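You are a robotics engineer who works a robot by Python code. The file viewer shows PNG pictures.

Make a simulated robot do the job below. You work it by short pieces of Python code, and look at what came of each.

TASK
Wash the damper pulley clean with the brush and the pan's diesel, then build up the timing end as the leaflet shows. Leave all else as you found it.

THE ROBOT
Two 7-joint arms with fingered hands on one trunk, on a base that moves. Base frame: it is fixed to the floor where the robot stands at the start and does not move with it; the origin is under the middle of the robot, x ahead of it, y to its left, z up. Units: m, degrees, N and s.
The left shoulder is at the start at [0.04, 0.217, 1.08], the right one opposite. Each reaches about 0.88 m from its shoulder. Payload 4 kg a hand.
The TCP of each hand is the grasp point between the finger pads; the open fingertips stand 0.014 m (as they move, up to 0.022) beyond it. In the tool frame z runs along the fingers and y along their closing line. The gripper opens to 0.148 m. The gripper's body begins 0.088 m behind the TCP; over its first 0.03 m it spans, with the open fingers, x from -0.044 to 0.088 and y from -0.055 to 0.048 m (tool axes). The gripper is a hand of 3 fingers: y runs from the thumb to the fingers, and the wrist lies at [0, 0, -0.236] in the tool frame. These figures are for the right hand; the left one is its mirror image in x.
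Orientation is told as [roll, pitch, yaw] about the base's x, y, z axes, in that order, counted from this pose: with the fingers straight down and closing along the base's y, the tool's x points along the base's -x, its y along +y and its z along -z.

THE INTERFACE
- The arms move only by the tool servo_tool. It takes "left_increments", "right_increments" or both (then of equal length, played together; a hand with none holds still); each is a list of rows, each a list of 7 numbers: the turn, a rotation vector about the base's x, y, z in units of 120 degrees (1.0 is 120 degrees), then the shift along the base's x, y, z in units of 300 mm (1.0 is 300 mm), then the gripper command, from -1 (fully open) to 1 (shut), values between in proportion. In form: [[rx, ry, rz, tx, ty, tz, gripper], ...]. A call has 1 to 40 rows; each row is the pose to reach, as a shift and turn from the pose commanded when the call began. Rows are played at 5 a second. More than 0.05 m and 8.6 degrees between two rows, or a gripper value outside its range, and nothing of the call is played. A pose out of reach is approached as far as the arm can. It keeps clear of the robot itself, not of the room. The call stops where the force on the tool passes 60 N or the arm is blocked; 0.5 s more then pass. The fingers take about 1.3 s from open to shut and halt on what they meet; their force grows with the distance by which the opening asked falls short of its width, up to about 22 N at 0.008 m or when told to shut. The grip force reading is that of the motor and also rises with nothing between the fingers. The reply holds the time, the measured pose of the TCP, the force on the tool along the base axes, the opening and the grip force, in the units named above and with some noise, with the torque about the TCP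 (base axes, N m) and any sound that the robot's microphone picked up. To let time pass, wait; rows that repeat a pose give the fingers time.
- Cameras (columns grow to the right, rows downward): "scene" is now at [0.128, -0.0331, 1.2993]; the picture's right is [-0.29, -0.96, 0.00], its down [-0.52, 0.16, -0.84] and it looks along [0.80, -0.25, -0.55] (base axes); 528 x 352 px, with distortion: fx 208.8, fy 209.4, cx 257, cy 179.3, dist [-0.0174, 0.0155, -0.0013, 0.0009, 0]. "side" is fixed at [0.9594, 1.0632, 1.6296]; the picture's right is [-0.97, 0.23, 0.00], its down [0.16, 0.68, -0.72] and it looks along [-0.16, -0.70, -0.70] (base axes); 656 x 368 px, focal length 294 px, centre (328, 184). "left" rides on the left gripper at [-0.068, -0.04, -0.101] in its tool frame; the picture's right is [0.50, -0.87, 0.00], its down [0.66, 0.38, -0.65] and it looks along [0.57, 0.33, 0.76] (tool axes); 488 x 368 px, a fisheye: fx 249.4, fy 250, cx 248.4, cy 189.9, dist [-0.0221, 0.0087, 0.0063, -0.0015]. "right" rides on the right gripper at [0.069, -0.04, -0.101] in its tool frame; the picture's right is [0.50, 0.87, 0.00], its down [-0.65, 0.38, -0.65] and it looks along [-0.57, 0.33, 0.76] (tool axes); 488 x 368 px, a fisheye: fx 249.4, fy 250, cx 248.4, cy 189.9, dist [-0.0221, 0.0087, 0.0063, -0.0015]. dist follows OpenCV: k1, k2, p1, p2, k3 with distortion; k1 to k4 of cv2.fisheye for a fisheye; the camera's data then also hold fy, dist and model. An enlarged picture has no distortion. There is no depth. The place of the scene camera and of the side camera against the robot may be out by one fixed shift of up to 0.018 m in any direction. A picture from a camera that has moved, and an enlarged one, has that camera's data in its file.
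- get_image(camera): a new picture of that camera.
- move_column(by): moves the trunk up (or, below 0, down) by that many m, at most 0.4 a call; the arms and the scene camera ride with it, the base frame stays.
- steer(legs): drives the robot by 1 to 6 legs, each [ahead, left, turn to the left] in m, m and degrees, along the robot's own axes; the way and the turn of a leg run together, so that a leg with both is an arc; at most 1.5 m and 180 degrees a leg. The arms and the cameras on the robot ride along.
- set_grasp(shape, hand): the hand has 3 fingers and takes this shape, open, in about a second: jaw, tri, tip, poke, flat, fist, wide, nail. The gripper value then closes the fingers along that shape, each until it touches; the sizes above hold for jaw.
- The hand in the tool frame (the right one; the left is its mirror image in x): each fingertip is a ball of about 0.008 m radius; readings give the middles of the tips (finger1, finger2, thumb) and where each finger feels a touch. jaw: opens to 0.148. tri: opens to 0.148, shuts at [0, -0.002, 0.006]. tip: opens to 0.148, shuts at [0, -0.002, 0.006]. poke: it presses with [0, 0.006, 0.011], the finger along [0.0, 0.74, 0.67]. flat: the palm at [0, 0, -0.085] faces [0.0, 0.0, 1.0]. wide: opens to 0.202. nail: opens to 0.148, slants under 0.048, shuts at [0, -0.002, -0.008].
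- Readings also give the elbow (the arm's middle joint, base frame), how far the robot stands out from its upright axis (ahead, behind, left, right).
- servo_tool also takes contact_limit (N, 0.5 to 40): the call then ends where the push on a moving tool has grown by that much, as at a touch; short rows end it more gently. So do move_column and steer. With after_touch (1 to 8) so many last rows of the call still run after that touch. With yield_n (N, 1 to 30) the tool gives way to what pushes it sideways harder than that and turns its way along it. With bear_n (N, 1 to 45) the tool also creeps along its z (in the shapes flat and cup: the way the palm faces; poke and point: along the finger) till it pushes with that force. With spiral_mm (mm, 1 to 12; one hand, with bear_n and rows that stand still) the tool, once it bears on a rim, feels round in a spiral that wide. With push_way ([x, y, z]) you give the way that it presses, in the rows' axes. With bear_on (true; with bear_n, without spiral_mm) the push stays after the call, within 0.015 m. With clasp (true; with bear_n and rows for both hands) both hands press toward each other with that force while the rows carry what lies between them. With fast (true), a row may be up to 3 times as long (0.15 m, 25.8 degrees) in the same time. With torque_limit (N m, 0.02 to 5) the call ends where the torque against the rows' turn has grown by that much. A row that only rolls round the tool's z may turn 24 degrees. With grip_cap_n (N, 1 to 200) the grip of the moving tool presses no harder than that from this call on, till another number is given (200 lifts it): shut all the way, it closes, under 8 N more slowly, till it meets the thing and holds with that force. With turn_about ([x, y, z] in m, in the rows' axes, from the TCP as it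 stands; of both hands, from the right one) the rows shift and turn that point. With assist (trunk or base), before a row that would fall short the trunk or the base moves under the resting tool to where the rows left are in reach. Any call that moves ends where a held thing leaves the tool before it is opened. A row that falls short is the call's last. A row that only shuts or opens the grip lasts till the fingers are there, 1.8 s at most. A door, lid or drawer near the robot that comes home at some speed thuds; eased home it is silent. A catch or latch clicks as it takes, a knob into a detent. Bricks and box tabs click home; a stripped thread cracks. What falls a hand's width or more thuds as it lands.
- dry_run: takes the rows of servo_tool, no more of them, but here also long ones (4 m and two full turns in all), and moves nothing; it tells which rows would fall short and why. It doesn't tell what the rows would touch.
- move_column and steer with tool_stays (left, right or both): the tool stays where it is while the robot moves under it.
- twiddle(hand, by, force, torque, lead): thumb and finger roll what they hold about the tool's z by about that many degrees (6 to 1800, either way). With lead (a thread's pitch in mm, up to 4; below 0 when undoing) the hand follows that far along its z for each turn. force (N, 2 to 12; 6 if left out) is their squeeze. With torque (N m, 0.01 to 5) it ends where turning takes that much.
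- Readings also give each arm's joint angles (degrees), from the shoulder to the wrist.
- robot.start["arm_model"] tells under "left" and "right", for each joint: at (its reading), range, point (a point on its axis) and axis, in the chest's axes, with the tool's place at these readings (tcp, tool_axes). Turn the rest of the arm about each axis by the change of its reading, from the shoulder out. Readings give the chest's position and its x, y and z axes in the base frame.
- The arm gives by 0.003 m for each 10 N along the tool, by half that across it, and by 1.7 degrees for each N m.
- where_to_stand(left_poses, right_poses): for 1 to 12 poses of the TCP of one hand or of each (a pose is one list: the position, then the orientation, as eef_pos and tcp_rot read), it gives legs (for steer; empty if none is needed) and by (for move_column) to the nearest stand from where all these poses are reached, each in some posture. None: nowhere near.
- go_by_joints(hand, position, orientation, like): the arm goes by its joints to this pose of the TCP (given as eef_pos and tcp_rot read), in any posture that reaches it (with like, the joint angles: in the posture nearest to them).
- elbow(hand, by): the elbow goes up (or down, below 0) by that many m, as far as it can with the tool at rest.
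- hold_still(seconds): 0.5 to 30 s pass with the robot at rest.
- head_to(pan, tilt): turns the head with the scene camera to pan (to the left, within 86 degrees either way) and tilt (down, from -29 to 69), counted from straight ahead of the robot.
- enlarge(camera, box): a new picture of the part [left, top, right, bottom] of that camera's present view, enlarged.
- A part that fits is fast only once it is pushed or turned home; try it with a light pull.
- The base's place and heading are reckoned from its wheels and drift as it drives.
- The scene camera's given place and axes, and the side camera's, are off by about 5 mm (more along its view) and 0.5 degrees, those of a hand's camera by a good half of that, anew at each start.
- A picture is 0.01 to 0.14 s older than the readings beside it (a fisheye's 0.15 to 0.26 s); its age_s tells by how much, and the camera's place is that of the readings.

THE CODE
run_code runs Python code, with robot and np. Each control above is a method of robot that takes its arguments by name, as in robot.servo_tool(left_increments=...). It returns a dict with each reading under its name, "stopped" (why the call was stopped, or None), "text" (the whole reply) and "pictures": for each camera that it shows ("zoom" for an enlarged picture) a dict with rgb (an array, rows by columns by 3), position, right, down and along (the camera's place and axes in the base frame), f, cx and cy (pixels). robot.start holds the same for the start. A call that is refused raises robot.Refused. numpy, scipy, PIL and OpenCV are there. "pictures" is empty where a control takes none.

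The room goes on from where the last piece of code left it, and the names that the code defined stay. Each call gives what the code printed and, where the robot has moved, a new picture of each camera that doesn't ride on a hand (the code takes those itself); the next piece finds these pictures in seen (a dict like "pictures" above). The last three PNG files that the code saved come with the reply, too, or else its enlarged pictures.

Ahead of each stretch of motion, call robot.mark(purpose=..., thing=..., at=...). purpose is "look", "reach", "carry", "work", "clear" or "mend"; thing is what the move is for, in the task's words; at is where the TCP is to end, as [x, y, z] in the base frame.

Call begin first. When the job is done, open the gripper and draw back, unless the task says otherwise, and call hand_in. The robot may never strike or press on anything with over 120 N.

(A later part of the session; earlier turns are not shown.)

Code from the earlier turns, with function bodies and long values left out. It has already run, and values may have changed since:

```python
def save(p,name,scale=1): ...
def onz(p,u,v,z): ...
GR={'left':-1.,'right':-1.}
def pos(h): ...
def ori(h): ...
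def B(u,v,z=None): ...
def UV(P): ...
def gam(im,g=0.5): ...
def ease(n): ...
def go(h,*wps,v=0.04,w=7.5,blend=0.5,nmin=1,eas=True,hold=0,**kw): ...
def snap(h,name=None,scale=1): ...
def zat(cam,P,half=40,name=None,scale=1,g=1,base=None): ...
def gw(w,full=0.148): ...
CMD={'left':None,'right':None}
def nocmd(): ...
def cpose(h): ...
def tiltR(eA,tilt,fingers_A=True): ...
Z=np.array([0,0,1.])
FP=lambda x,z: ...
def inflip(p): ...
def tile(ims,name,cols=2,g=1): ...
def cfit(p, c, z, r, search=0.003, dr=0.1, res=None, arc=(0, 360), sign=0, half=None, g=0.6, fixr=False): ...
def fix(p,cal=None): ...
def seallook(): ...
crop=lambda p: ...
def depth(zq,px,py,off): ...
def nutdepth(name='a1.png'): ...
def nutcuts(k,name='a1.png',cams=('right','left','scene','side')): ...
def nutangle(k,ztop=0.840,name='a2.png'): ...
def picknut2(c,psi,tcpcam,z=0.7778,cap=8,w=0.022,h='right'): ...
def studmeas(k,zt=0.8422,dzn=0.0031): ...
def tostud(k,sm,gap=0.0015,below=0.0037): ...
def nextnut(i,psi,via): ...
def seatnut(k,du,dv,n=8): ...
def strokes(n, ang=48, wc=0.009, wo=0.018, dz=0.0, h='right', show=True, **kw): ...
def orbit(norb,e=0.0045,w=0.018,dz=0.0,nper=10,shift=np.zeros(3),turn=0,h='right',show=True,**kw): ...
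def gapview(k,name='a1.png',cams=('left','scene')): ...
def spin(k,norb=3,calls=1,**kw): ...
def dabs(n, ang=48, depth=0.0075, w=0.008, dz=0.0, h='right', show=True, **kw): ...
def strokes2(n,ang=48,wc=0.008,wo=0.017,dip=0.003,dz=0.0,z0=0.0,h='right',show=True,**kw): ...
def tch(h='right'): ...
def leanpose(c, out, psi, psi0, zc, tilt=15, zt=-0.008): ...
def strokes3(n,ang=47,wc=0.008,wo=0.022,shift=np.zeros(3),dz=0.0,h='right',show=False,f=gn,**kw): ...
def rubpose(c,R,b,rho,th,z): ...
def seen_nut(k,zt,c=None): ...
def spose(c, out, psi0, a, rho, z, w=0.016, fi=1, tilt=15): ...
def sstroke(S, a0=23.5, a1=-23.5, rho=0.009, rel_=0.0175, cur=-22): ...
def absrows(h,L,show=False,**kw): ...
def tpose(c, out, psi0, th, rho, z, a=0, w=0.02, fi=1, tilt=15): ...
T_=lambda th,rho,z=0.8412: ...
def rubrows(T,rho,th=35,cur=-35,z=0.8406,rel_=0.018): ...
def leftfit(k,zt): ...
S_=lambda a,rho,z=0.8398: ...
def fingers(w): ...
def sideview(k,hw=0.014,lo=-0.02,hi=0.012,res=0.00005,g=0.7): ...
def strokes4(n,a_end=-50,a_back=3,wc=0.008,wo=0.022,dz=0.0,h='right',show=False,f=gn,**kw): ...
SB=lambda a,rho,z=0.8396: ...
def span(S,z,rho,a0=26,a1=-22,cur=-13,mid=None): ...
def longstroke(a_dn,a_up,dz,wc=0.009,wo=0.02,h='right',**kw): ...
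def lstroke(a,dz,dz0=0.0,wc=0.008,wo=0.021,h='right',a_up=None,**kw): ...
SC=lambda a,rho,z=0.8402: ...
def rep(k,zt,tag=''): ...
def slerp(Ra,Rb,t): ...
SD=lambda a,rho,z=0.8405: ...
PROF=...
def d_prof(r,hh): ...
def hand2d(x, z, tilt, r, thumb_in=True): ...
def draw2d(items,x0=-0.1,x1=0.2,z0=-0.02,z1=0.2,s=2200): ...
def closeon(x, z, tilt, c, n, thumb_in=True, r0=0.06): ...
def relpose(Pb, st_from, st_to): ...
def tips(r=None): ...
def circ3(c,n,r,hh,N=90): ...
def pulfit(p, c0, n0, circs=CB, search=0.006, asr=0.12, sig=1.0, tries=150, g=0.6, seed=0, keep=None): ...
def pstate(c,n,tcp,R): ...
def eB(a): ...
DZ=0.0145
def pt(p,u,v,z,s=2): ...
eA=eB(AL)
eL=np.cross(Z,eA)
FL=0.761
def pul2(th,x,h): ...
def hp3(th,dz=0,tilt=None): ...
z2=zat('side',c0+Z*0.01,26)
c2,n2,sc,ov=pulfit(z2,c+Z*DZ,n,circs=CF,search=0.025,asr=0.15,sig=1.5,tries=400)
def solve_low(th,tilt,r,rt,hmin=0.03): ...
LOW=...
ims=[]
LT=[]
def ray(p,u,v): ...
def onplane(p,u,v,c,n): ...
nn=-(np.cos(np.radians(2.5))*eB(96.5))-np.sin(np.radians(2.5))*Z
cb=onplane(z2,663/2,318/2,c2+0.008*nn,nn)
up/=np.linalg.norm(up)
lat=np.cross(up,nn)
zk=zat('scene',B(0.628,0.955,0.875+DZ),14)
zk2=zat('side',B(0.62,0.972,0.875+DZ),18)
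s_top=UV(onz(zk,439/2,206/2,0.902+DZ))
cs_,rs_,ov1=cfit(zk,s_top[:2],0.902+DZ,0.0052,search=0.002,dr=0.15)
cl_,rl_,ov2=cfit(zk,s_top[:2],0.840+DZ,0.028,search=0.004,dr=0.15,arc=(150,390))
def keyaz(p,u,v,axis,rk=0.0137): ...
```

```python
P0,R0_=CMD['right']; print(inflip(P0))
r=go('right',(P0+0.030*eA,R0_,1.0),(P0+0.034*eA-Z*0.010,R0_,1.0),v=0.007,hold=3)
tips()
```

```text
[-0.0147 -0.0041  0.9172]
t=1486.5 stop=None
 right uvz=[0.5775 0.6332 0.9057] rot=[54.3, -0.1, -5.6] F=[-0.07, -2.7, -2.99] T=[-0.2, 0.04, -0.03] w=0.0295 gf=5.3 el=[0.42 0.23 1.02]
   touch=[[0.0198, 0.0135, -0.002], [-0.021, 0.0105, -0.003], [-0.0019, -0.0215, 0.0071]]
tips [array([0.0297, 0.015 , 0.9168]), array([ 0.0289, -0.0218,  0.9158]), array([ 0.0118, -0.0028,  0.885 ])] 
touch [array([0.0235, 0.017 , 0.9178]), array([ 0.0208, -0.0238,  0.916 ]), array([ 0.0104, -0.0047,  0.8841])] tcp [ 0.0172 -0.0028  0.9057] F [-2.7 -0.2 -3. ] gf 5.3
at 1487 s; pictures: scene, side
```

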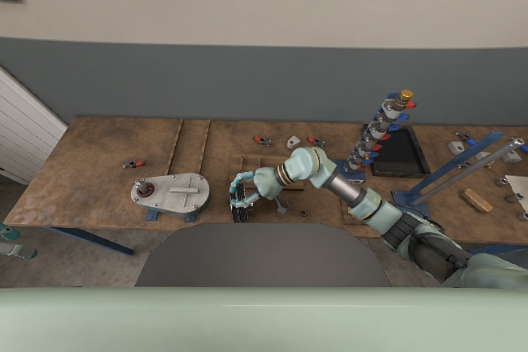

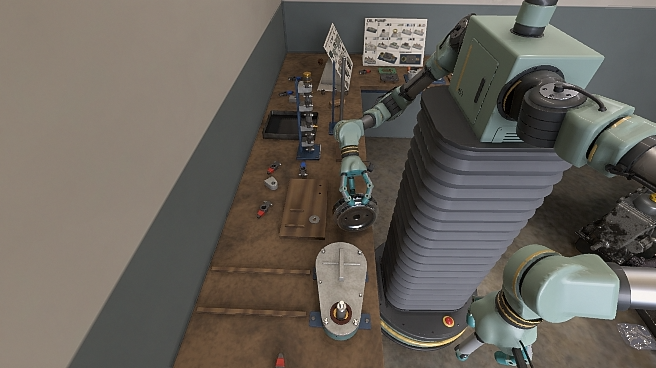

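```python
print(r['text'][:1500] if False else '\n'.join(l for l in r['text'].split('\n') if not l.startswith('left')))
p=snap('right'); n0=-eA; c0=pos('right')+0.025*eA-Z*0.064
c,n,sc,ov=pulfit(fix(p),c0,n0,search=0.008,asr=0.15,tries=300); print(sc); G5=pstate(c,n,pos('right'),ori('right')); save(ov,'a.png'); print(UV(c),np.degrees(np.arctan2(*UV(n)[1::-1]))%360)
z1=zat('scene',c0,30); z2=zat('side',c0+Z*0.02,30); tile([z1['rgb'],z2['rgb']],'b.png',g=0.75)
```

```text
t: 1486.5
right_eef_pos: [0.7257, 0.4558, 0.9057]
right_tcp_rot: [54.3, -0.1, -5.6]
right_ft_force: [0.9, -2.8, -1.6]
right_mean force: [-0.07, -2.7, -2.99]
right_ft_torque: [-0.2, 0.04, -0.03]
right_gripper_width: 0.0295
right_gripper_force: 5.3
right_shape: wide
right_fingertips: [[0.0178, 0.0163, 0.0036], [-0.019, 0.015, 0.0037], [0.0, -0.02, 0.0077]]
right_touch: [[0.0198, 0.0135, -0.002], [-0.021, 0.0105, -0.003], [-0.0019, -0.0215, 0.0071]]
right_joint angles: [27.6, 22.3, -51.7, 99.8, -123.6, 74.7, 104.5]
right_elbow: [0.4703, 0.1098, 1.0249]
right joints allow a turn about the tool's z of: [100.0, -280.0]
trunk travel left (down, up): [-0.493, 0.012]
robot x, y, heading: [0.3479, 0.4949, -15.3]
stands out: [0.454, 0.276, 0.638, 0.407]
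chest position: [0.3531, 0.4926, 1.3231]
chest axes: [[0.9644, -0.2645, -0.0025], [0.2645, 0.9644, -0.0012], [0.0027, 0.0005, 1.0]]
head pan, tilt: [0.0, 60.0]
stops so far: 3, the hardest at 73 N
2.924189255717836
theta 90.8 side 0.042 centre [ 0.0424 -0.0012  0.8417] lowest 0.7626 gamma 53.5 tcp in pulley r 0.0644 h 0.0242
[0.5716 0.6577 0.8417] 277.5861749601955
at 1487 s; pictures: a.png, b.png
```

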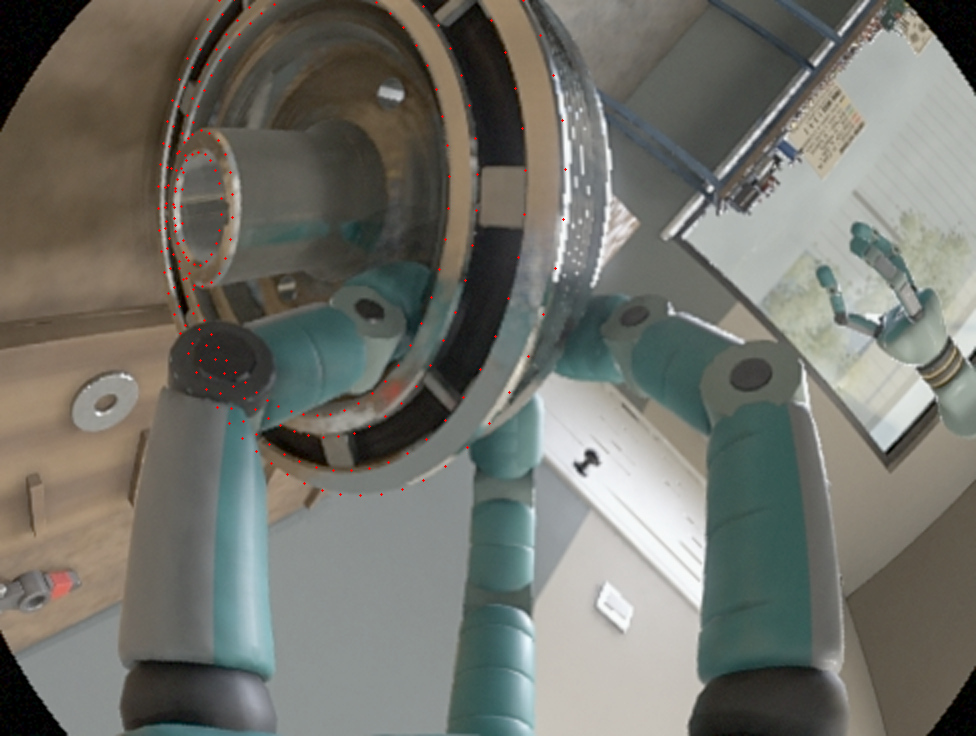

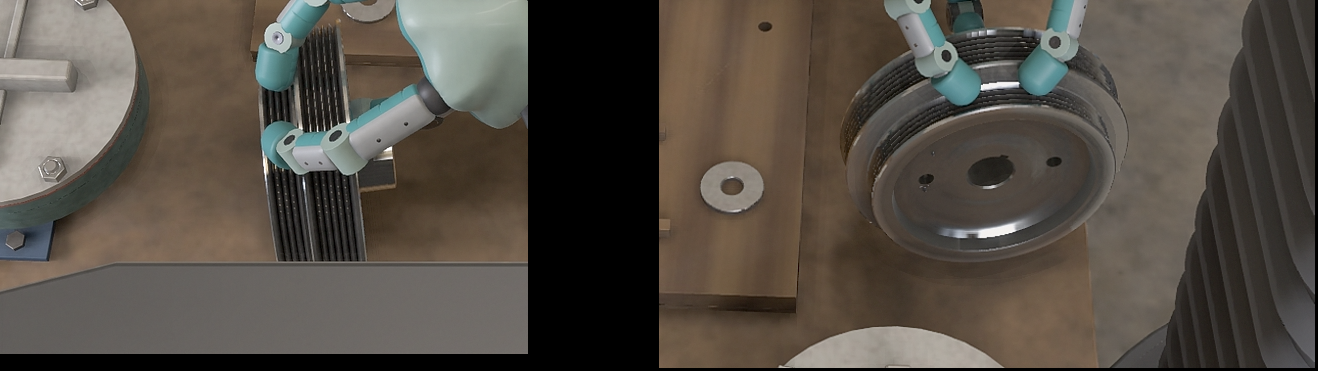

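```python
def lowrows(W,n):
    W=np.array(W,float); t=ease(n)[0]*(len(W)-1); out=[]
    for x in t:
        a=[np.interp(x,np.arange(len(W)),W[:,k]) for k in range(W.shape[1])]
        out.append((FP(a[0],a[1])+eL*a[4],tiltR(eA,a[2]),gw(a[3],0.202)))
    return out
P0,R0_=CMD['right']; q0=inflip(P0); print(q0)
robot.mark(purpose='work',thing='damper pulley (turn it over)',at=[float(x) for x in FP(-0.128,0.836)])
W1=[(q0[0],q0[2],-53.4,0.0,q0[1]),(-0.004,0.9062,-54.5,0.0,-0.003),(-0.027,0.9035,-56,0.026,-0.002),(-0.047,0.899,-57.5,0.046,-0.001),(-0.057,0.896,-58,0.062,0.0)]
L=lowrows(W1,16); r=absrows('right',L+[L[-1]]*2,show=True); tips()
p=snap('right'); th=124; t=np.radians(th); c0=FP(*(np.array(pul2(th,0,0))+[-0.004,0])); n0=np.cos(t)*Z-np.sin(t)*eA
c,n,sc,ov=pulfit(fix(p),c0,n0,search=0.01,asr=0.15,tries=300); print(sc); G5=pstate(c,n,pos('right'),ori('right')); save(ov,'a.png'); print(UV(c),np.degrees(np.arctan2(*UV(n)[1::-1]))%360)
z1=zat('scene',c0,30); z2=zat('side',c0+Z*0.02,30); tile([z1['rgb'],z2['rgb']],'b.png',g=0.75)
```

```text
[ 0.0193 -0.0041  0.9072]
t=1490.7 stop=None
 right uvz=[0.5858 0.56   0.8864] rot=[59.4, 0.1, -5.8] F=[0.64, -1.2, -2.98] T=[0.21, 0.03, -0.03] w=0.0553 gf=6.1 el=[0.4  0.19 1.03]
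   touch=[[0.0188, 0.009, -0.0004], [-0.0199, 0.0092, 0.0003], [0.0002, -0.038, -0.0057]]
tips [array([-0.047 ,  0.0197,  0.8984]), array([-0.0471, -0.018 ,  0.8974]), array([-0.0713,  0.0021,  0.85  ])] 
touch [array([-0.0519,  0.0205,  0.8944]), array([-0.0514, -0.0182,  0.8941]), array([-0.0805,  0.0021,  0.8566])] tcp [-0.0563  0.0017  0.8864] F [-1.1 -0.8 -3. ] gf 6.1
2.7949846685131248
theta 132.1 side -0.053 centre [-0.0075 -0.0067  0.8519] lowest 0.7615 gamma 17.2 tcp in pulley r 0.0590 h 0.0126
[0.5857 0.6095 0.8519] 284.107851192923
at 1491 s; pictures: scene, side, a.png, b.png
```

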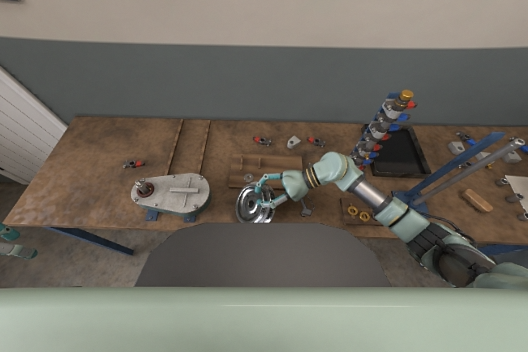

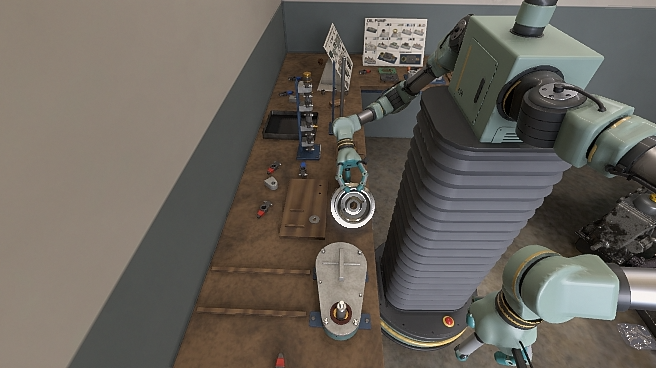

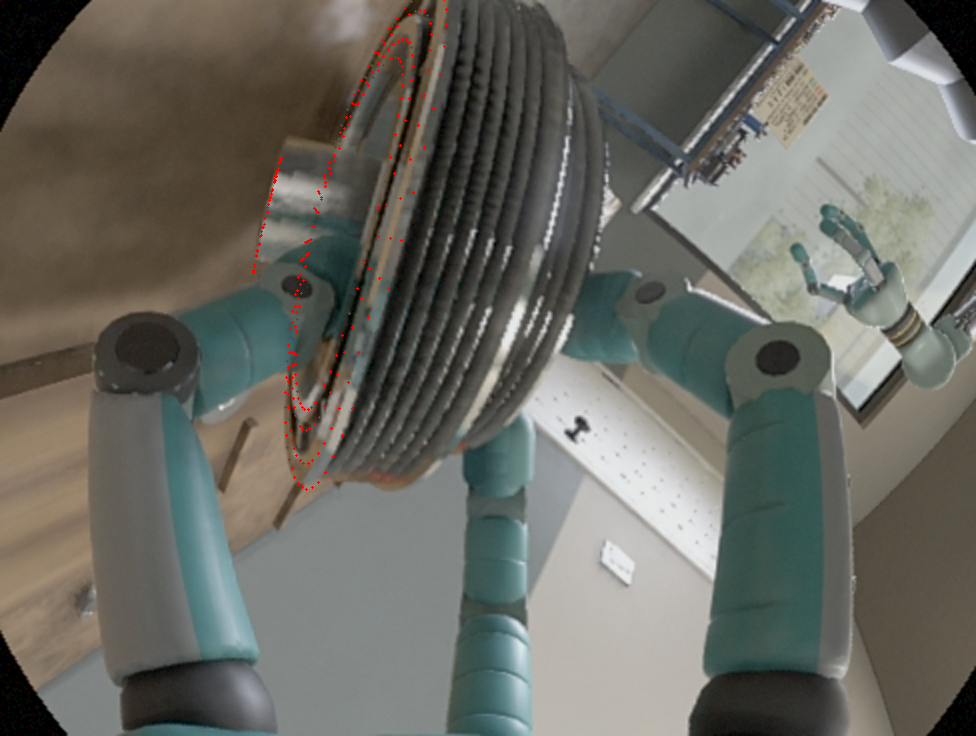

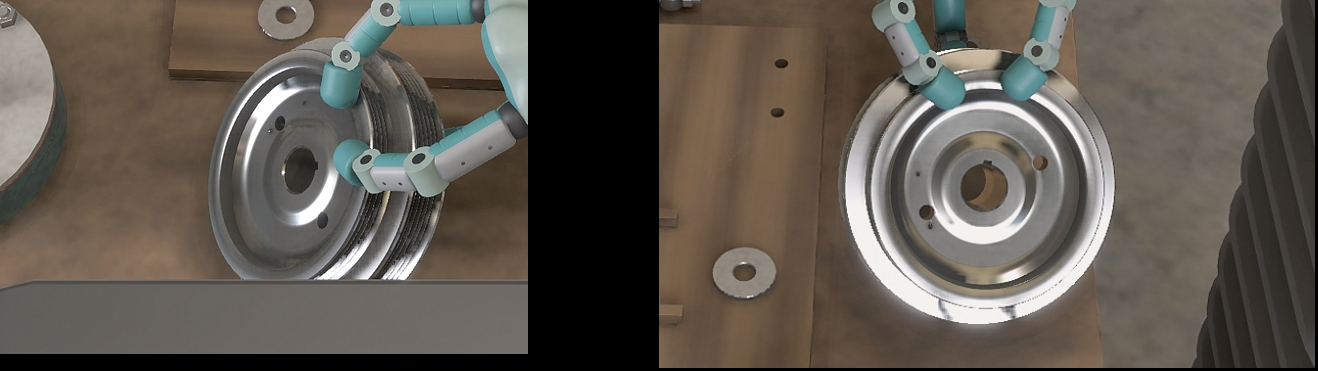

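```python
print(inflip(CMD['right'][0]) if CMD['right'] is not None else None)
print('\n'.join(l for l in r['text'].split('\n') if not l.startswith('left')))
d=robot.dry_run(right_increments=[[0,0,0,0,0,0,GR['right']]]); print(d['text'])
```

```text
[-0.057 -0.     0.896]
t: 1490.7
right_eef_pos: [0.7142, 0.3831, 0.8864]
right_tcp_rot: [59.4, 0.1, -5.8]
right_ft_force: [-0.1, -0.3, -4.2]
right_mean force: [0.64, -1.2, -2.98]
right_ft_torque: [0.21, 0.03, -0.03]
right_gripper_width: 0.0553
right_gripper_force: 6.1
right_shape: wide
right_fingertips: [[0.0181, 0.015, 0.0018], [-0.0196, 0.0142, 0.0024], [0.0002, -0.039, 0.0056]]
right_touch: [[0.0188, 0.009, -0.0004], [-0.0199, 0.0092, 0.0003], [0.0002, -0.038, -0.0057]]
right_joint angles: [23.4, 29.7, -46.1, 94.0, -108.6, 74.4, 86.7]
right_elbow: [0.4316, 0.0757, 1.0335]
right joints allow a turn about the tool's z of: [120.0, -260.0]
trunk travel left (down, up): [-0.493, 0.012]
robot x, y, heading: [0.3479, 0.495, -15.3]
stands out: [0.466, 0.276, 0.638, 0.458]
chest position: [0.3546, 0.4922, 1.3222]
chest axes: [[0.9644, -0.2643, -0.0033], [0.2643, 0.9644, -0.0016], [0.0036, 0.0007, 1.0]]
head pan, tilt: [0.0, 60.0]
stops so far: 3, the hardest at 73 N
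every row is in reach
right fingertips at the last pose, as now bent (base frame): [[0.697, 0.393, 0.9], [0.735, 0.389, 0.9], [0.713, 0.367, 0.852]]
at 1491 s; pictures: scene, side
```

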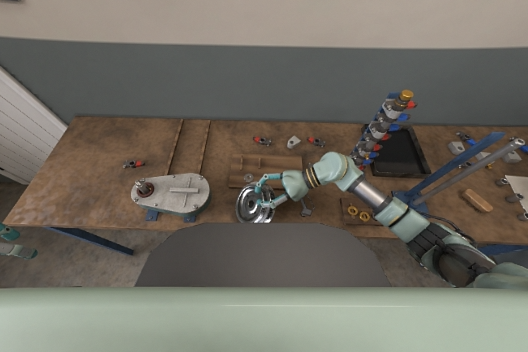

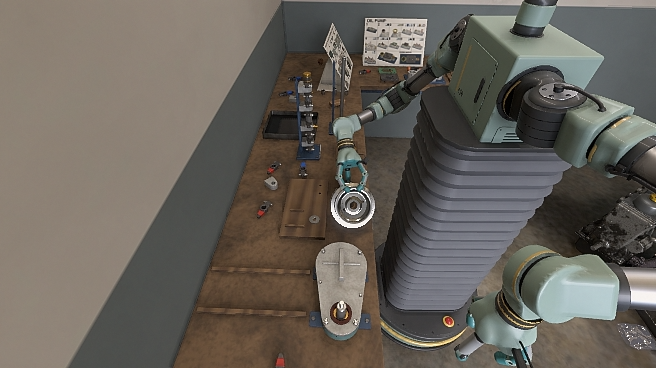

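```python
nocmd(); P0,R0_=cpose('right'); q0=inflip(P0); print(q0)
W2=[(q0[0],q0[2],-59,0.062,q0[1]),(-0.062,0.8875,-58.5,0.099,0.0),(-0.074,0.877,-58,0.115,-0.002),(-0.081,0.867,-58,0.119,-0.003),(-0.088,0.857,-58,0.123,-0.004)]
L=lowrows(W2,16); r=absrows('right',L+[L[-1]]*2,show=True); tips()
p=snap('right'); th=160; t=np.radians(th); c0=FP(*(np.array(pul2(th,0,0))+[0.007,0]))-0.006*eL; n0=np.cos(t)*Z-np.sin(t)*eA
z1=zat('scene',c0,30); z2=zat('side',c0+Z*0.02,30); tile([z1['rgb'],z2['rgb']],'b.png',g=0.75); save(p,'a.png',2)
```

```text
[-0.0562  0.0018  0.8869]
t=1494.5 stop=None
 right uvz=[0.5963 0.5288 0.8577] rot=[58.7, -0.3, -5.4] F=[-0.66, -1.61, -9.84] T=[0.42, -0.03, -0.01] w=0.1242 gf=0.0 el=[0.4  0.18 1.03]
   touch=[None, None, [0.0004, -0.066, -0.0203]]
tips [array([-0.0651,  0.0578,  0.8842]), array([-0.066 , -0.0635,  0.8836]), array([-0.1192, -0.0035,  0.7948])] 
touch [None, None, array([-0.1405, -0.0031,  0.8119])] tcp [-0.0889 -0.0031  0.8577] F [-1.7  0.5 -9.8] gf 0.0
at 1495 s; pictures: scene, side, b.png, a.png
```

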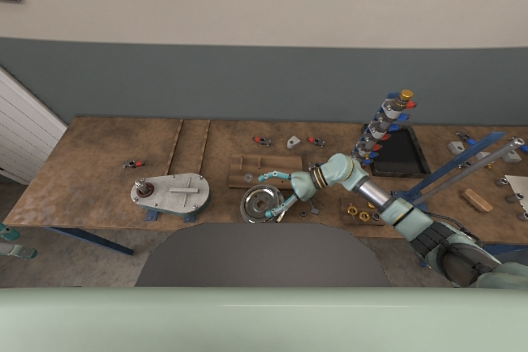

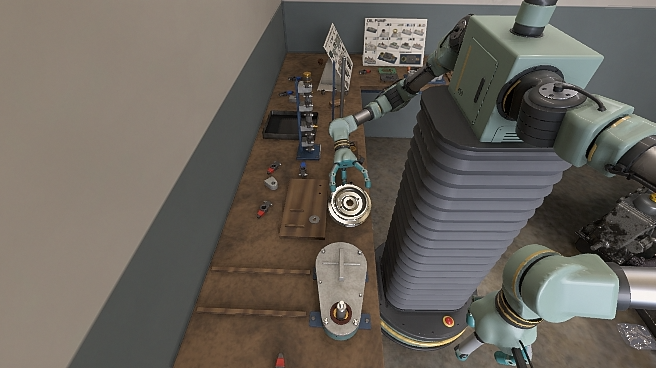

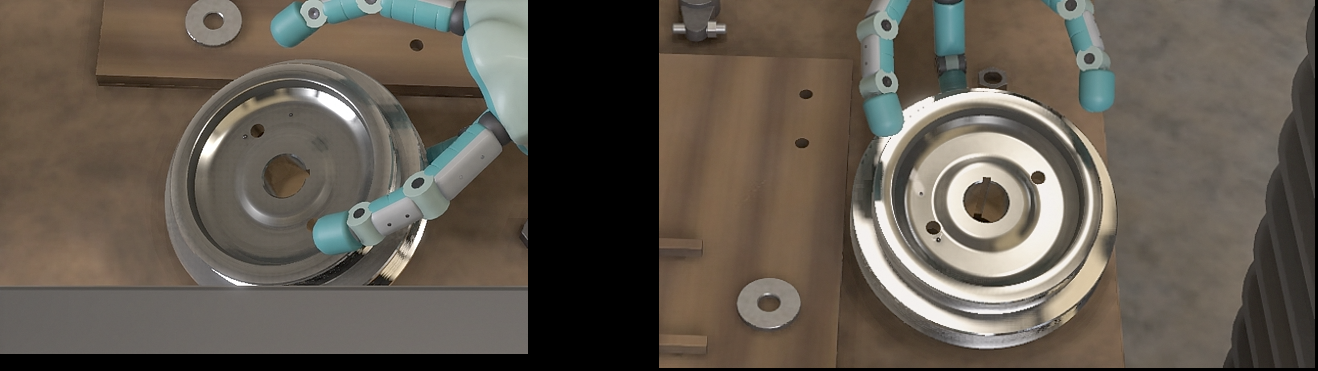

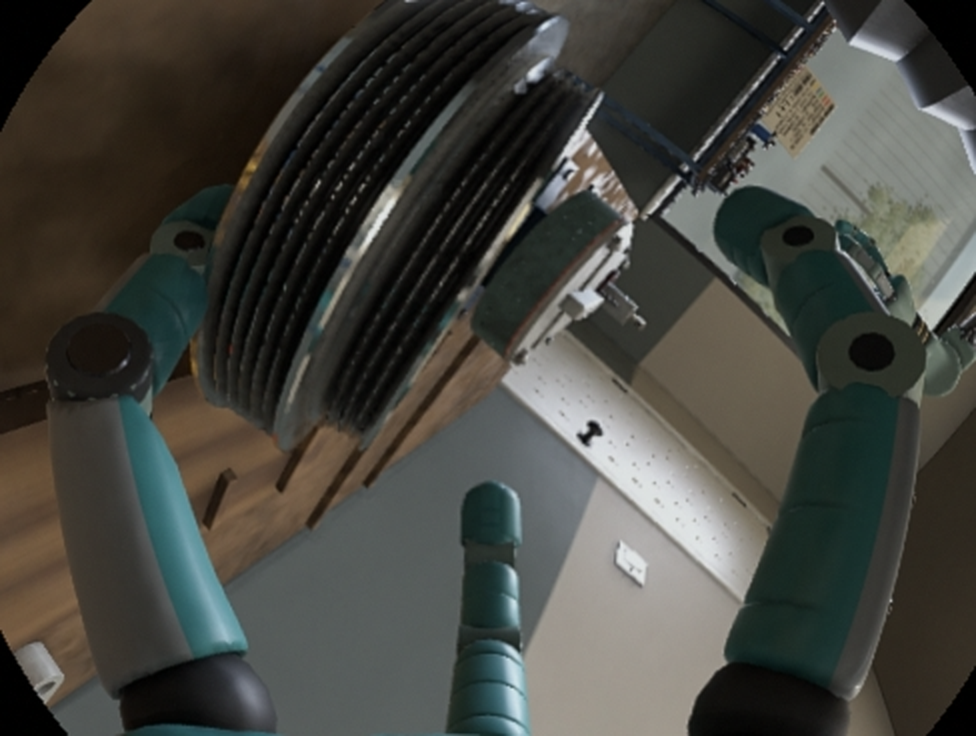

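```python
CF=[(0.069,0),(0.0565,0),(0.0785,0.0195),(0.0785,0.048),(0.013,0.007)]
c1,n1,sc,ov1=pulfit(z1,c0+Z*DZ,n0,circs=CF,search=0.022,asr=0.2,sig=1.2,tries=500); print(sc,UV(c1),UV(n1)); pstate(c1-Z*DZ,n1,pos('right'),ori('right'))
c2,n2,sc,ov2=pulfit(z2,c0+Z*DZ,n0,circs=CF,search=0.022,asr=0.2,sig=1.2,tries=500); print(sc,UV(c2),UV(n2)); pstate(c2-Z*DZ,n2,pos('right'),ori('right'))
c3,n3,sc,ov3=pulfit(fix(p),c0,n0,circs=[(0.069,0),(0.0785,0.0195),(0.0785,0.048)],search=0.012,asr=0.15,sig=1.0,tries=500); print(sc,UV(c3),UV(n3)); pstate(c3,n3,pos('right'),ori('right'))
save(ov1,'a.png'); save(ov2,'b.png',1.6); save(ov3,'c.png')
```

```text
2.4976446424927 [0.5919 0.5603 0.8431] [ 0.04   -0.3221 -0.9458]
theta 161.1 side 0.017 centre [-0.0571 -0.0042  0.8286] lowest 0.7566 gamma -12.4 tcp in pulley r 0.0395 h -0.0172
3.6192021426180623 [0.5898 0.5703 0.8498] [ 0.0702 -0.346  -0.9356]
theta 159.3 side -0.009 centre [-0.0468 -0.004   0.8353] lowest 0.7626 gamma -10.6 tcp in pulley r 0.0473 h -0.0062
3.2984283314820004 [0.6053 0.5707 0.8299] [ 0.0103 -0.3063 -0.9519]
theta 162.3 side 0.043 centre [-0.0492 -0.0193  0.8299] lowest 0.7577 gamma -13.6 tcp in pulley r 0.0492 h -0.0137
at 1495 s; pictures: a.png, b.png, c.png
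```

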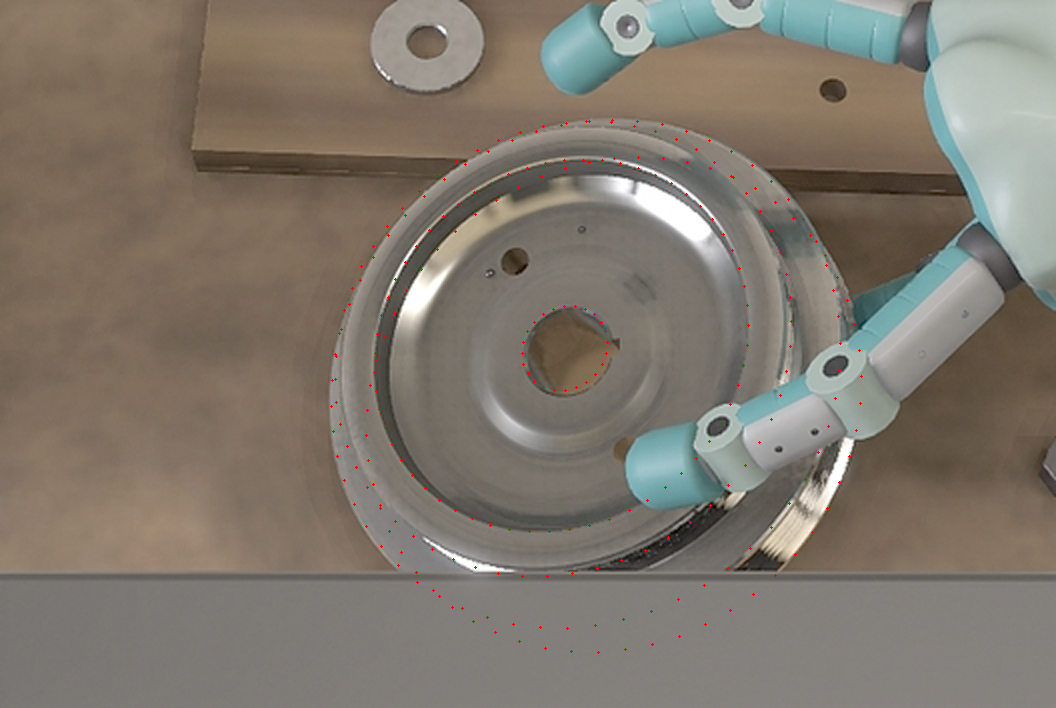

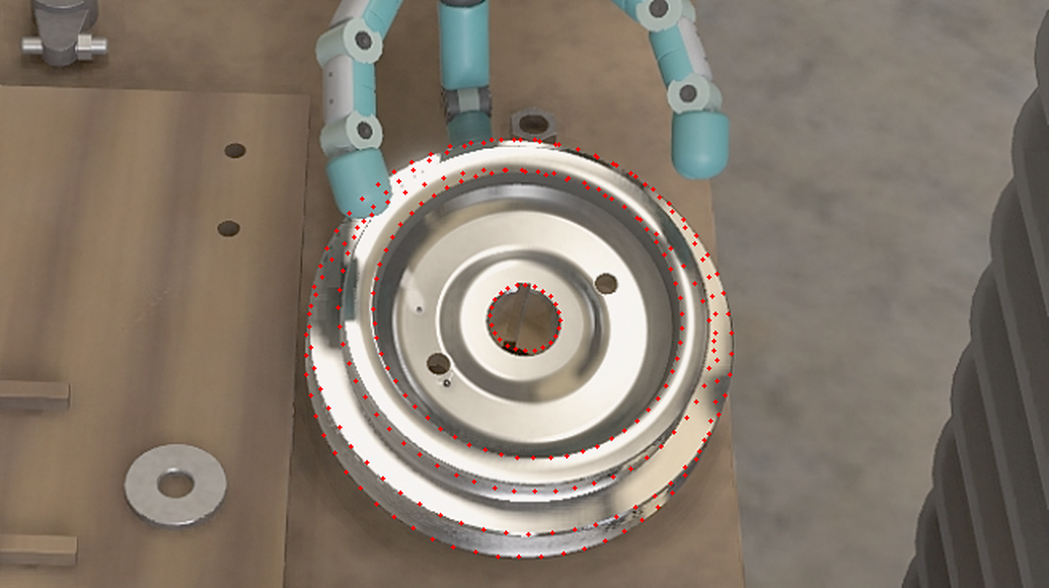

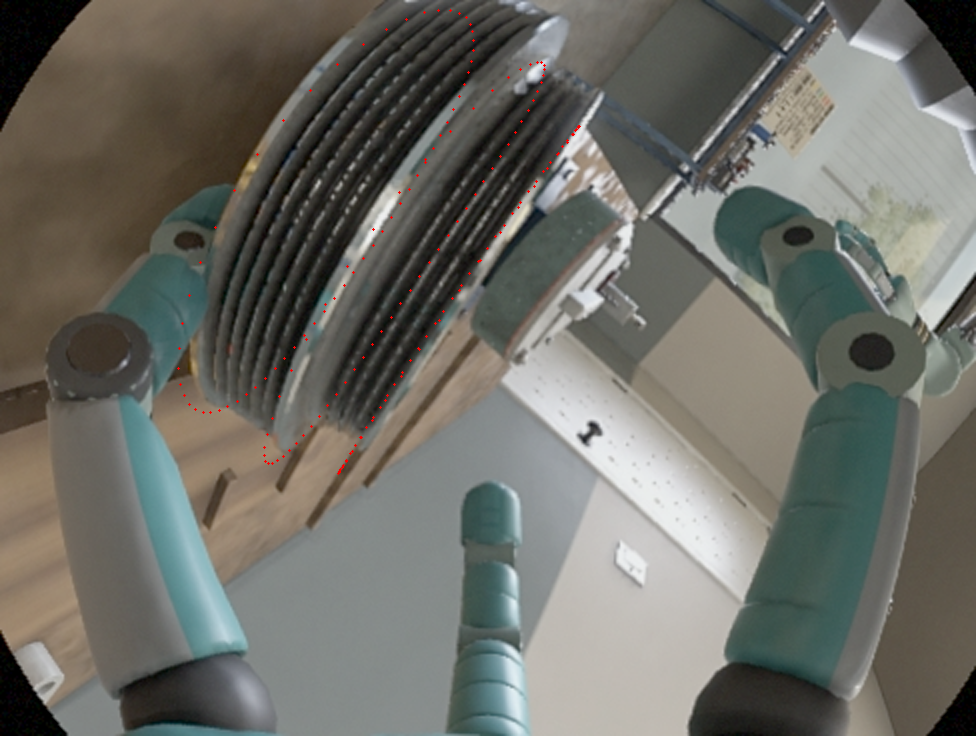

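```python
nocmd(); P0,R0_=cpose('right'); q0=inflip(P0); print(q0)
W3=[(q0[0],q0[2],-58,0.123,q0[1]),(-0.096,0.850,-58,0.125,-0.004),(-0.102,0.8445,-58,0.127,-0.004),(-0.109,0.841,-58,0.127,-0.004),(-0.117,0.840,-58,0.127,-0.004),(-0.128,0.841,-58,0.127,-0.004),(-0.142,0.846,-58,0.127,-0.004)]
L=lowrows(W3,15); r=absrows('right',L+[L[-1]]*2,show=True); tips()
print([l for l in r['text'].split('\n') if 'sound' in l or 'heard' in l])
p=snap('right'); c0=FP(-0.075,0.831)-0.005*eL; n0=-Z
z1=zat('scene',c0,30); z2=zat('side',c0+Z*0.02,30); tile([z1['rgb'],z2['rgb']],'b.png',g=0.75); save(p,'a.png',2)
```

```text
[-0.0891 -0.0032  0.8595]
t=1499.0 stop=None
 right uvz=[0.6076 0.4748 0.8458] rot=[58.2, -0.2, -5.3] F=[0.11, 0.15, 0.03] T=[0.02, 0.0, 0.01] w=0.1267 gf=0.0 el=[0.4  0.16 1.05]
tips [array([-0.1208,  0.0569,  0.8721]), array([-0.1189, -0.0659,  0.8736]), array([-0.1759, -0.0051,  0.7821])] 
touch [] tcp [-0.144  -0.0049  0.8458] F [ 0.2 -0.1  0. ] gf 0.0
[]
at 1499 s; pictures: scene, side, b.png, a.png
```

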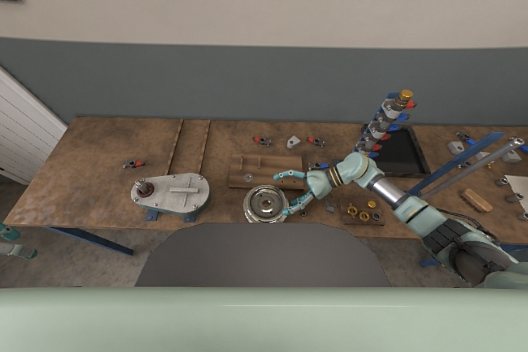

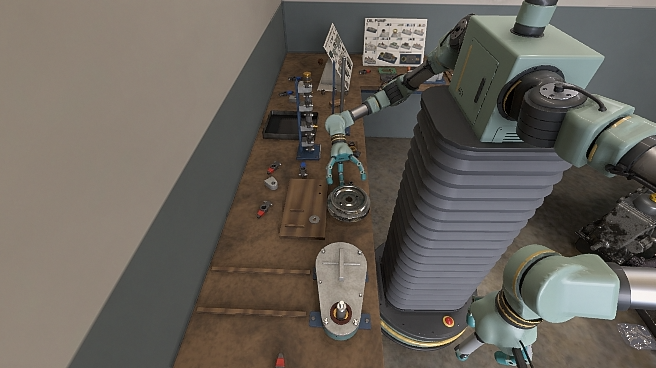

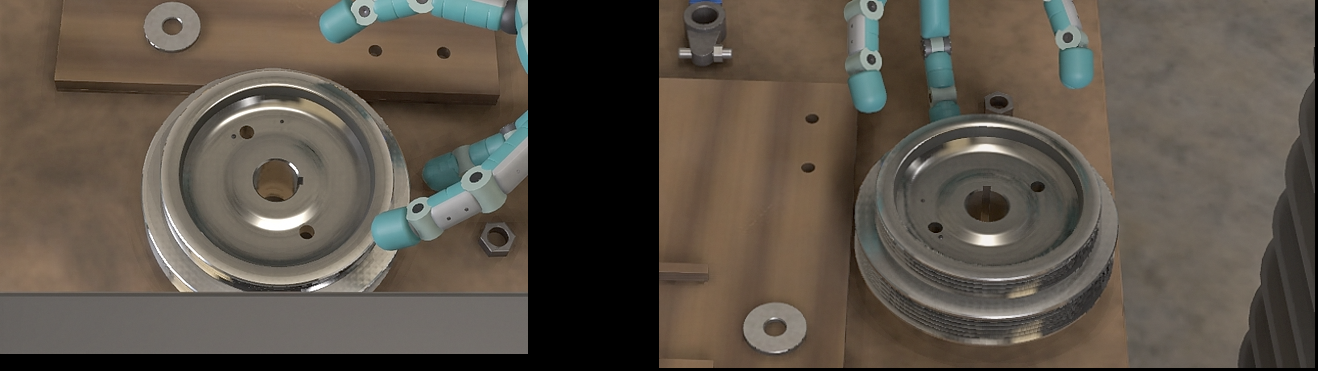

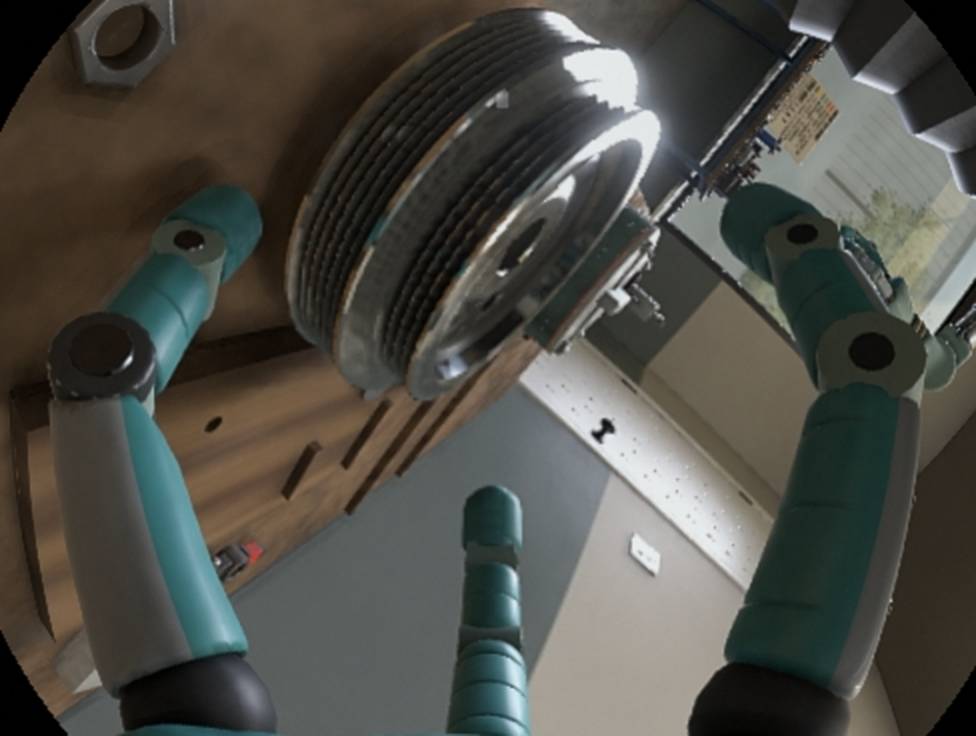

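```python
def pulmeas(z,c,ztop,dz=DZ,search=0.012):
    cc,rr_,ov=cfit(z,c,ztop+dz,0.0565,search=search,dr=0.04,half=0.09,res=0.0003)
    cb,rb,ov2=cfit(z,cc,ztop-0.007+dz,0.0135,search=0.003,dr=0.1,half=0.024,res=0.00008)
    return cc,rr_,cb,rb,ov,ov2
o1=pulmeas(z1,UV(c0)[:2],0.831); o2=pulmeas(z2,UV(c0)[:2],0.831); print(o1[:4],o2[:4])
tile([o1[4],o1[5],o2[4],o2[5]],'a.png')
c3,n3,sc,ov3=pulfit(fix(p),B(*o1[0],0.831),-Z,circs=[(0.069,0),(0.0565,0),(0.0785,0.0195),(0.0785,0.048)],search=0.008,asr=0.03,sig=1.0,tries=500); print(sc,UV(c3),UV(n3)); save(ov3,'b.png')
```

```text
(array([0.5925, 0.5376]), np.float64(0.05632774759549637), array([0.591 , 0.5377]), np.float64(0.013742075619437013)) (array([0.5934, 0.5461]), np.float64(0.05655602275127683), array([0.5937, 0.5489]), np.float64(0.013624343898940752))
3.049623528001526 [0.5937 0.5446 0.8275] [-0.0067 -0.0001 -1.    ]
at 1499 s; pictures: a.png, b.png
```

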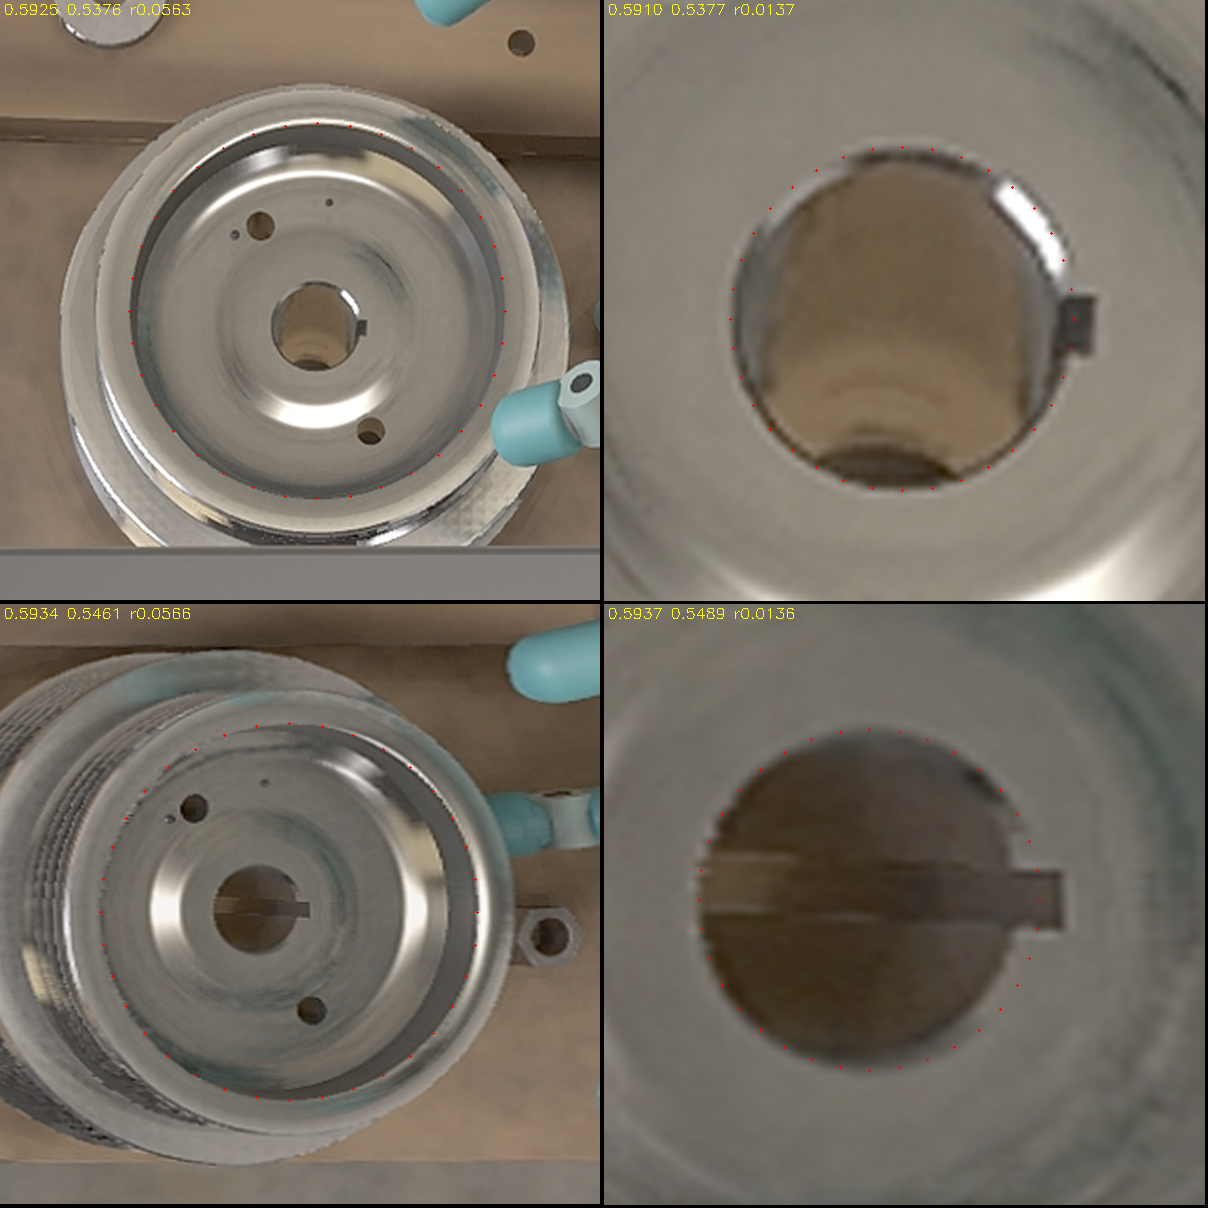

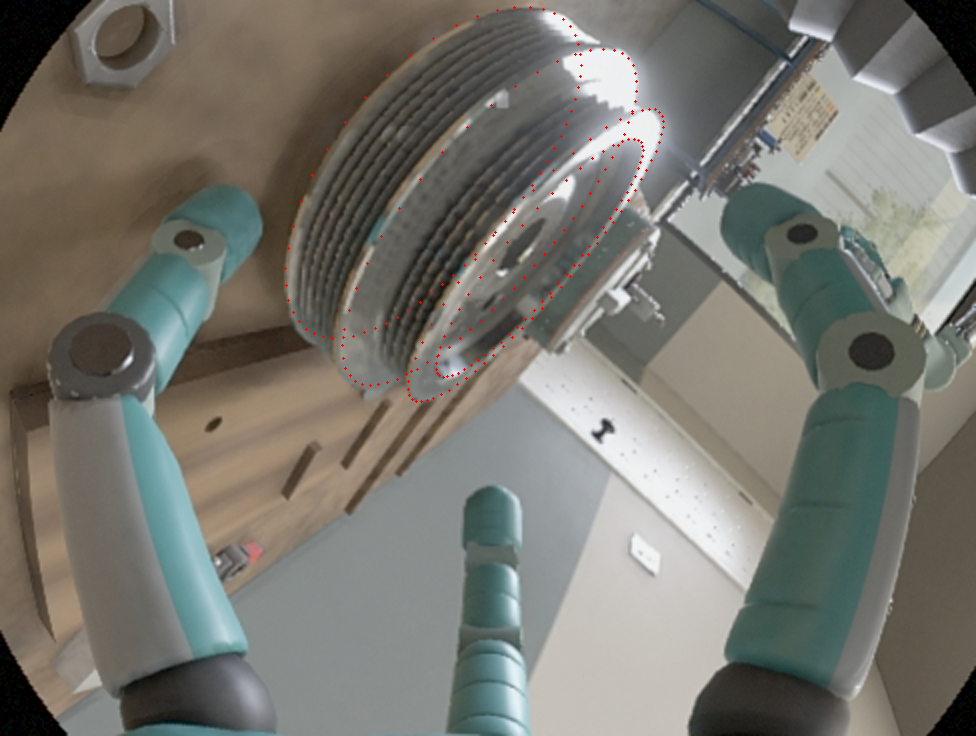

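```python
PROF_old=PROF.copy()
PROF=np.array([[0.013,0.0105],[0.0565,0.0105],[0.0565,0],[0.069,0],[0.069,0.0195],[0.0785,0.0195],[0.0785,0.048],[0.055,0.048],[0.055,0.022],[0.018,0.022],[0.018,0.07],[0.013,0.07]])
def gripeval(x,z,tilt,thumb_top,r0=0.075):
    out=[]
    for k in(0,2):
        for r in np.arange(r0,0.008,-0.001):
            Q,rr,_=hand2d(x,z,tilt,r,thumb_top); Q=Q[15*k:15*k+15]; rr=rr[15*k:15*k+15]
            rad=np.hypot(Q[:,0],Q[:,1]); hh=0.07-Q[:,2]; d=d_prof(rad,hh)-rr
            if d.min()<0: break
        i=d.argmin(); e=1e-4; nr=(d_prof(rad[i:i+1]+e,hh[i:i+1])-d_prof(rad[i:i+1]-e,hh[i:i+1]))[0]/2/e; nz=-(d_prof(rad[i:i+1],hh[i:i+1]+e)-d_prof(rad[i:i+1],hh[i:i+1]-e))[0]/2/e
        out.append(dict(r=r,i=i,ang=np.degrees(np.arctan2(nz,nr)),tipr=rad[0],tipz=Q[0,2],lat=Q[0,1],low=(Q[:,2]-rr).min()))
    return out
for tt in(True,False):
  for tilt in(40,50,60,70):
    res=[]
    for x in np.arange(0.04,0.085,0.003):
        for z in np.arange(0.02,0.07,0.003):
            f,t=gripeval(x,z,tilt,tt); lo,up=(f,t) if tt else (t,f)
            if abs(f['r']-t['r'])<=0.003 and lo['r']>0.01 and lo['r']<0.07 and lo['ang']<-45: res.append((lo['tipr'],x,z,lo,up))
    res.sort(key=lambda a:a[0]); print('thumb on top' if tt else 'thumb under',tilt,len(res))
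    for a in res[:1]+res[len(res)//2:len(res)//2+1]: print('   x %.3f z %.3f'%a[1:3],{k:round(float(v),3) for k,v in a[3].items()},{k:round(float(v),3) for k,v in a[4].items()})
```

```text
thumb on top 40 1
   x 0.049 z 0.032 {'r': 0.054, 'i': 1.0, 'ang': -48.168, 'tipr': 0.081, 'tipz': 0.011, 'lat': 0.047, 'low': 0.002} {'r': 0.054, 'i': 1.0, 'ang': 124.343, 'tipr': 0.004, 'tipz': 0.063, 'lat': 0.0, 'low': 0.054}
   x 0.049 z 0.032 {'r': 0.054, 'i': 1.0, 'ang': -48.168, 'tipr': 0.081, 'tipz': 0.011, 'lat': 0.047, 'low': 0.002} {'r': 0.054, 'i': 1.0, 'ang': 124.343, 'tipr': 0.004, 'tipz': 0.063, 'lat': 0.0, 'low': 0.054}
thumb on top 50 0
thumb on top 60 7
   x 0.043 z 0.029 {'r': 0.049, 'i': 4.0, 'ang': -49.877, 'tipr': 0.066, 'tipz': 0.005, 'lat': 0.042, 'low': -0.004} {'r': 0.048, 'i': 0.0, 'ang': 90.0, 'tipr': 0.015, 'tipz': 0.068, 'lat': 0.0, 'low': 0.059}
   x 0.055 z 0.032 {'r': 0.047, 'i': 2.0, 'ang': -55.716, 'tipr': 0.075, 'tipz': 0.009, 'lat': 0.041, 'low': 0.0} {'r': 0.045, 'i': 0.0, 'ang': 90.0, 'tipr': 0.028, 'tipz': 0.068, 'lat': 0.0, 'low': 0.059}
thumb on top 70 7
   x 0.040 z 0.029 {'r': 0.044, 'i': 5.0, 'ang': -67.616, 'tipr': 0.057, 'tipz': 0.007, 'lat': 0.038, 'low': -0.002} {'r': 0.043, 'i': 0.0, 'ang': 90.0, 'tipr': 0.021, 'tipz': 0.068, 'lat': 0.0, 'low': 0.059}
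   x 0.058 z 0.032 {'r': 0.043, 'i': 2.0, 'ang': -71.793, 'tipr': 0.071, 'tipz': 0.01, 'lat': 0.037, 'low': 0.001} {'r': 0.041, 'i': 3.0, 'ang': 112.982, 'tipr': 0.039, 'tipz': 0.069, 'lat': 0.0, 'low': 0.06}
thumb under 40 0
thumb under 50 3
   x 0.040 z 0.059 {'r': 0.062, 'i': 2.0, 'ang': -45.81, 'tipr': 0.076, 'tipz': 0.008, 'lat': 0.0, 'low': -0.001} {'r': 0.06, 'i': 0.0, 'ang': 102.008, 'tipr': 0.055, 'tipz': 0.079, 'lat': -0.052, 'low': 0.07}
   x 0.043 z 0.059 {'r': 0.06, 'i': 1.0, 'ang': -66.193, 'tipr': 0.078, 'tipz': 0.01, 'lat': 0.0, 'low': 0.001} {'r': 0.06, 'i': 0.0, 'ang': 95.632, 'tipr': 0.056, 'tipz': 0.079, 'lat': -0.052, 'low': 0.07}
thumb under 60 4
   x 0.052 z 0.059 {'r': 0.053, 'i': 1.0, 'ang': -84.198, 'tipr': 0.074, 'tipz': 0.011, 'lat': 0.0, 'low': 0.002} {'r': 0.051, 'i': 0.0, 'ang': 91.314, 'tipr': 0.056, 'tipz': 0.079, 'lat': -0.044, 'low': 0.07}
   x 0.058 z 0.059 {'r': 0.051, 'i': 1.0, 'ang': -52.314, 'tipr': 0.079, 'tipz': 0.012, 'lat': 0.0, 'low': 0.003} {'r': 0.051, 'i': 0.0, 'ang': 90.0, 'tipr': 0.06, 'tipz': 0.079, 'lat': -0.044, 'low': 0.07}
thumb under 70 5
   x 0.040 z 0.056 {'r': 0.049, 'i': 5.0, 'ang': -81.468, 'tipr': 0.052, 'tipz': 0.008, 'lat': 0.0, 'low': -0.001} {'r': 0.049, 'i': 1.0, 'ang': 105.168, 'tipr': 0.05, 'tipz': 0.077, 'lat': -0.042, 'low': 0.068}
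   x 0.067 z 0.059 {'r': 0.047, 'i': 1.0, 'ang': -56.113, 'tipr': 0.078, 'tipz': 0.013, 'lat': 0.0, 'low': 0.004} {'r': 0.046, 'i': 0.0, 'ang': 90.0, 'tipr': 0.067, 'tipz': 0.079, 'lat': -0.04, 'low': 0.07}
at 1499 s; pictures: none, as the robot has not moved
```

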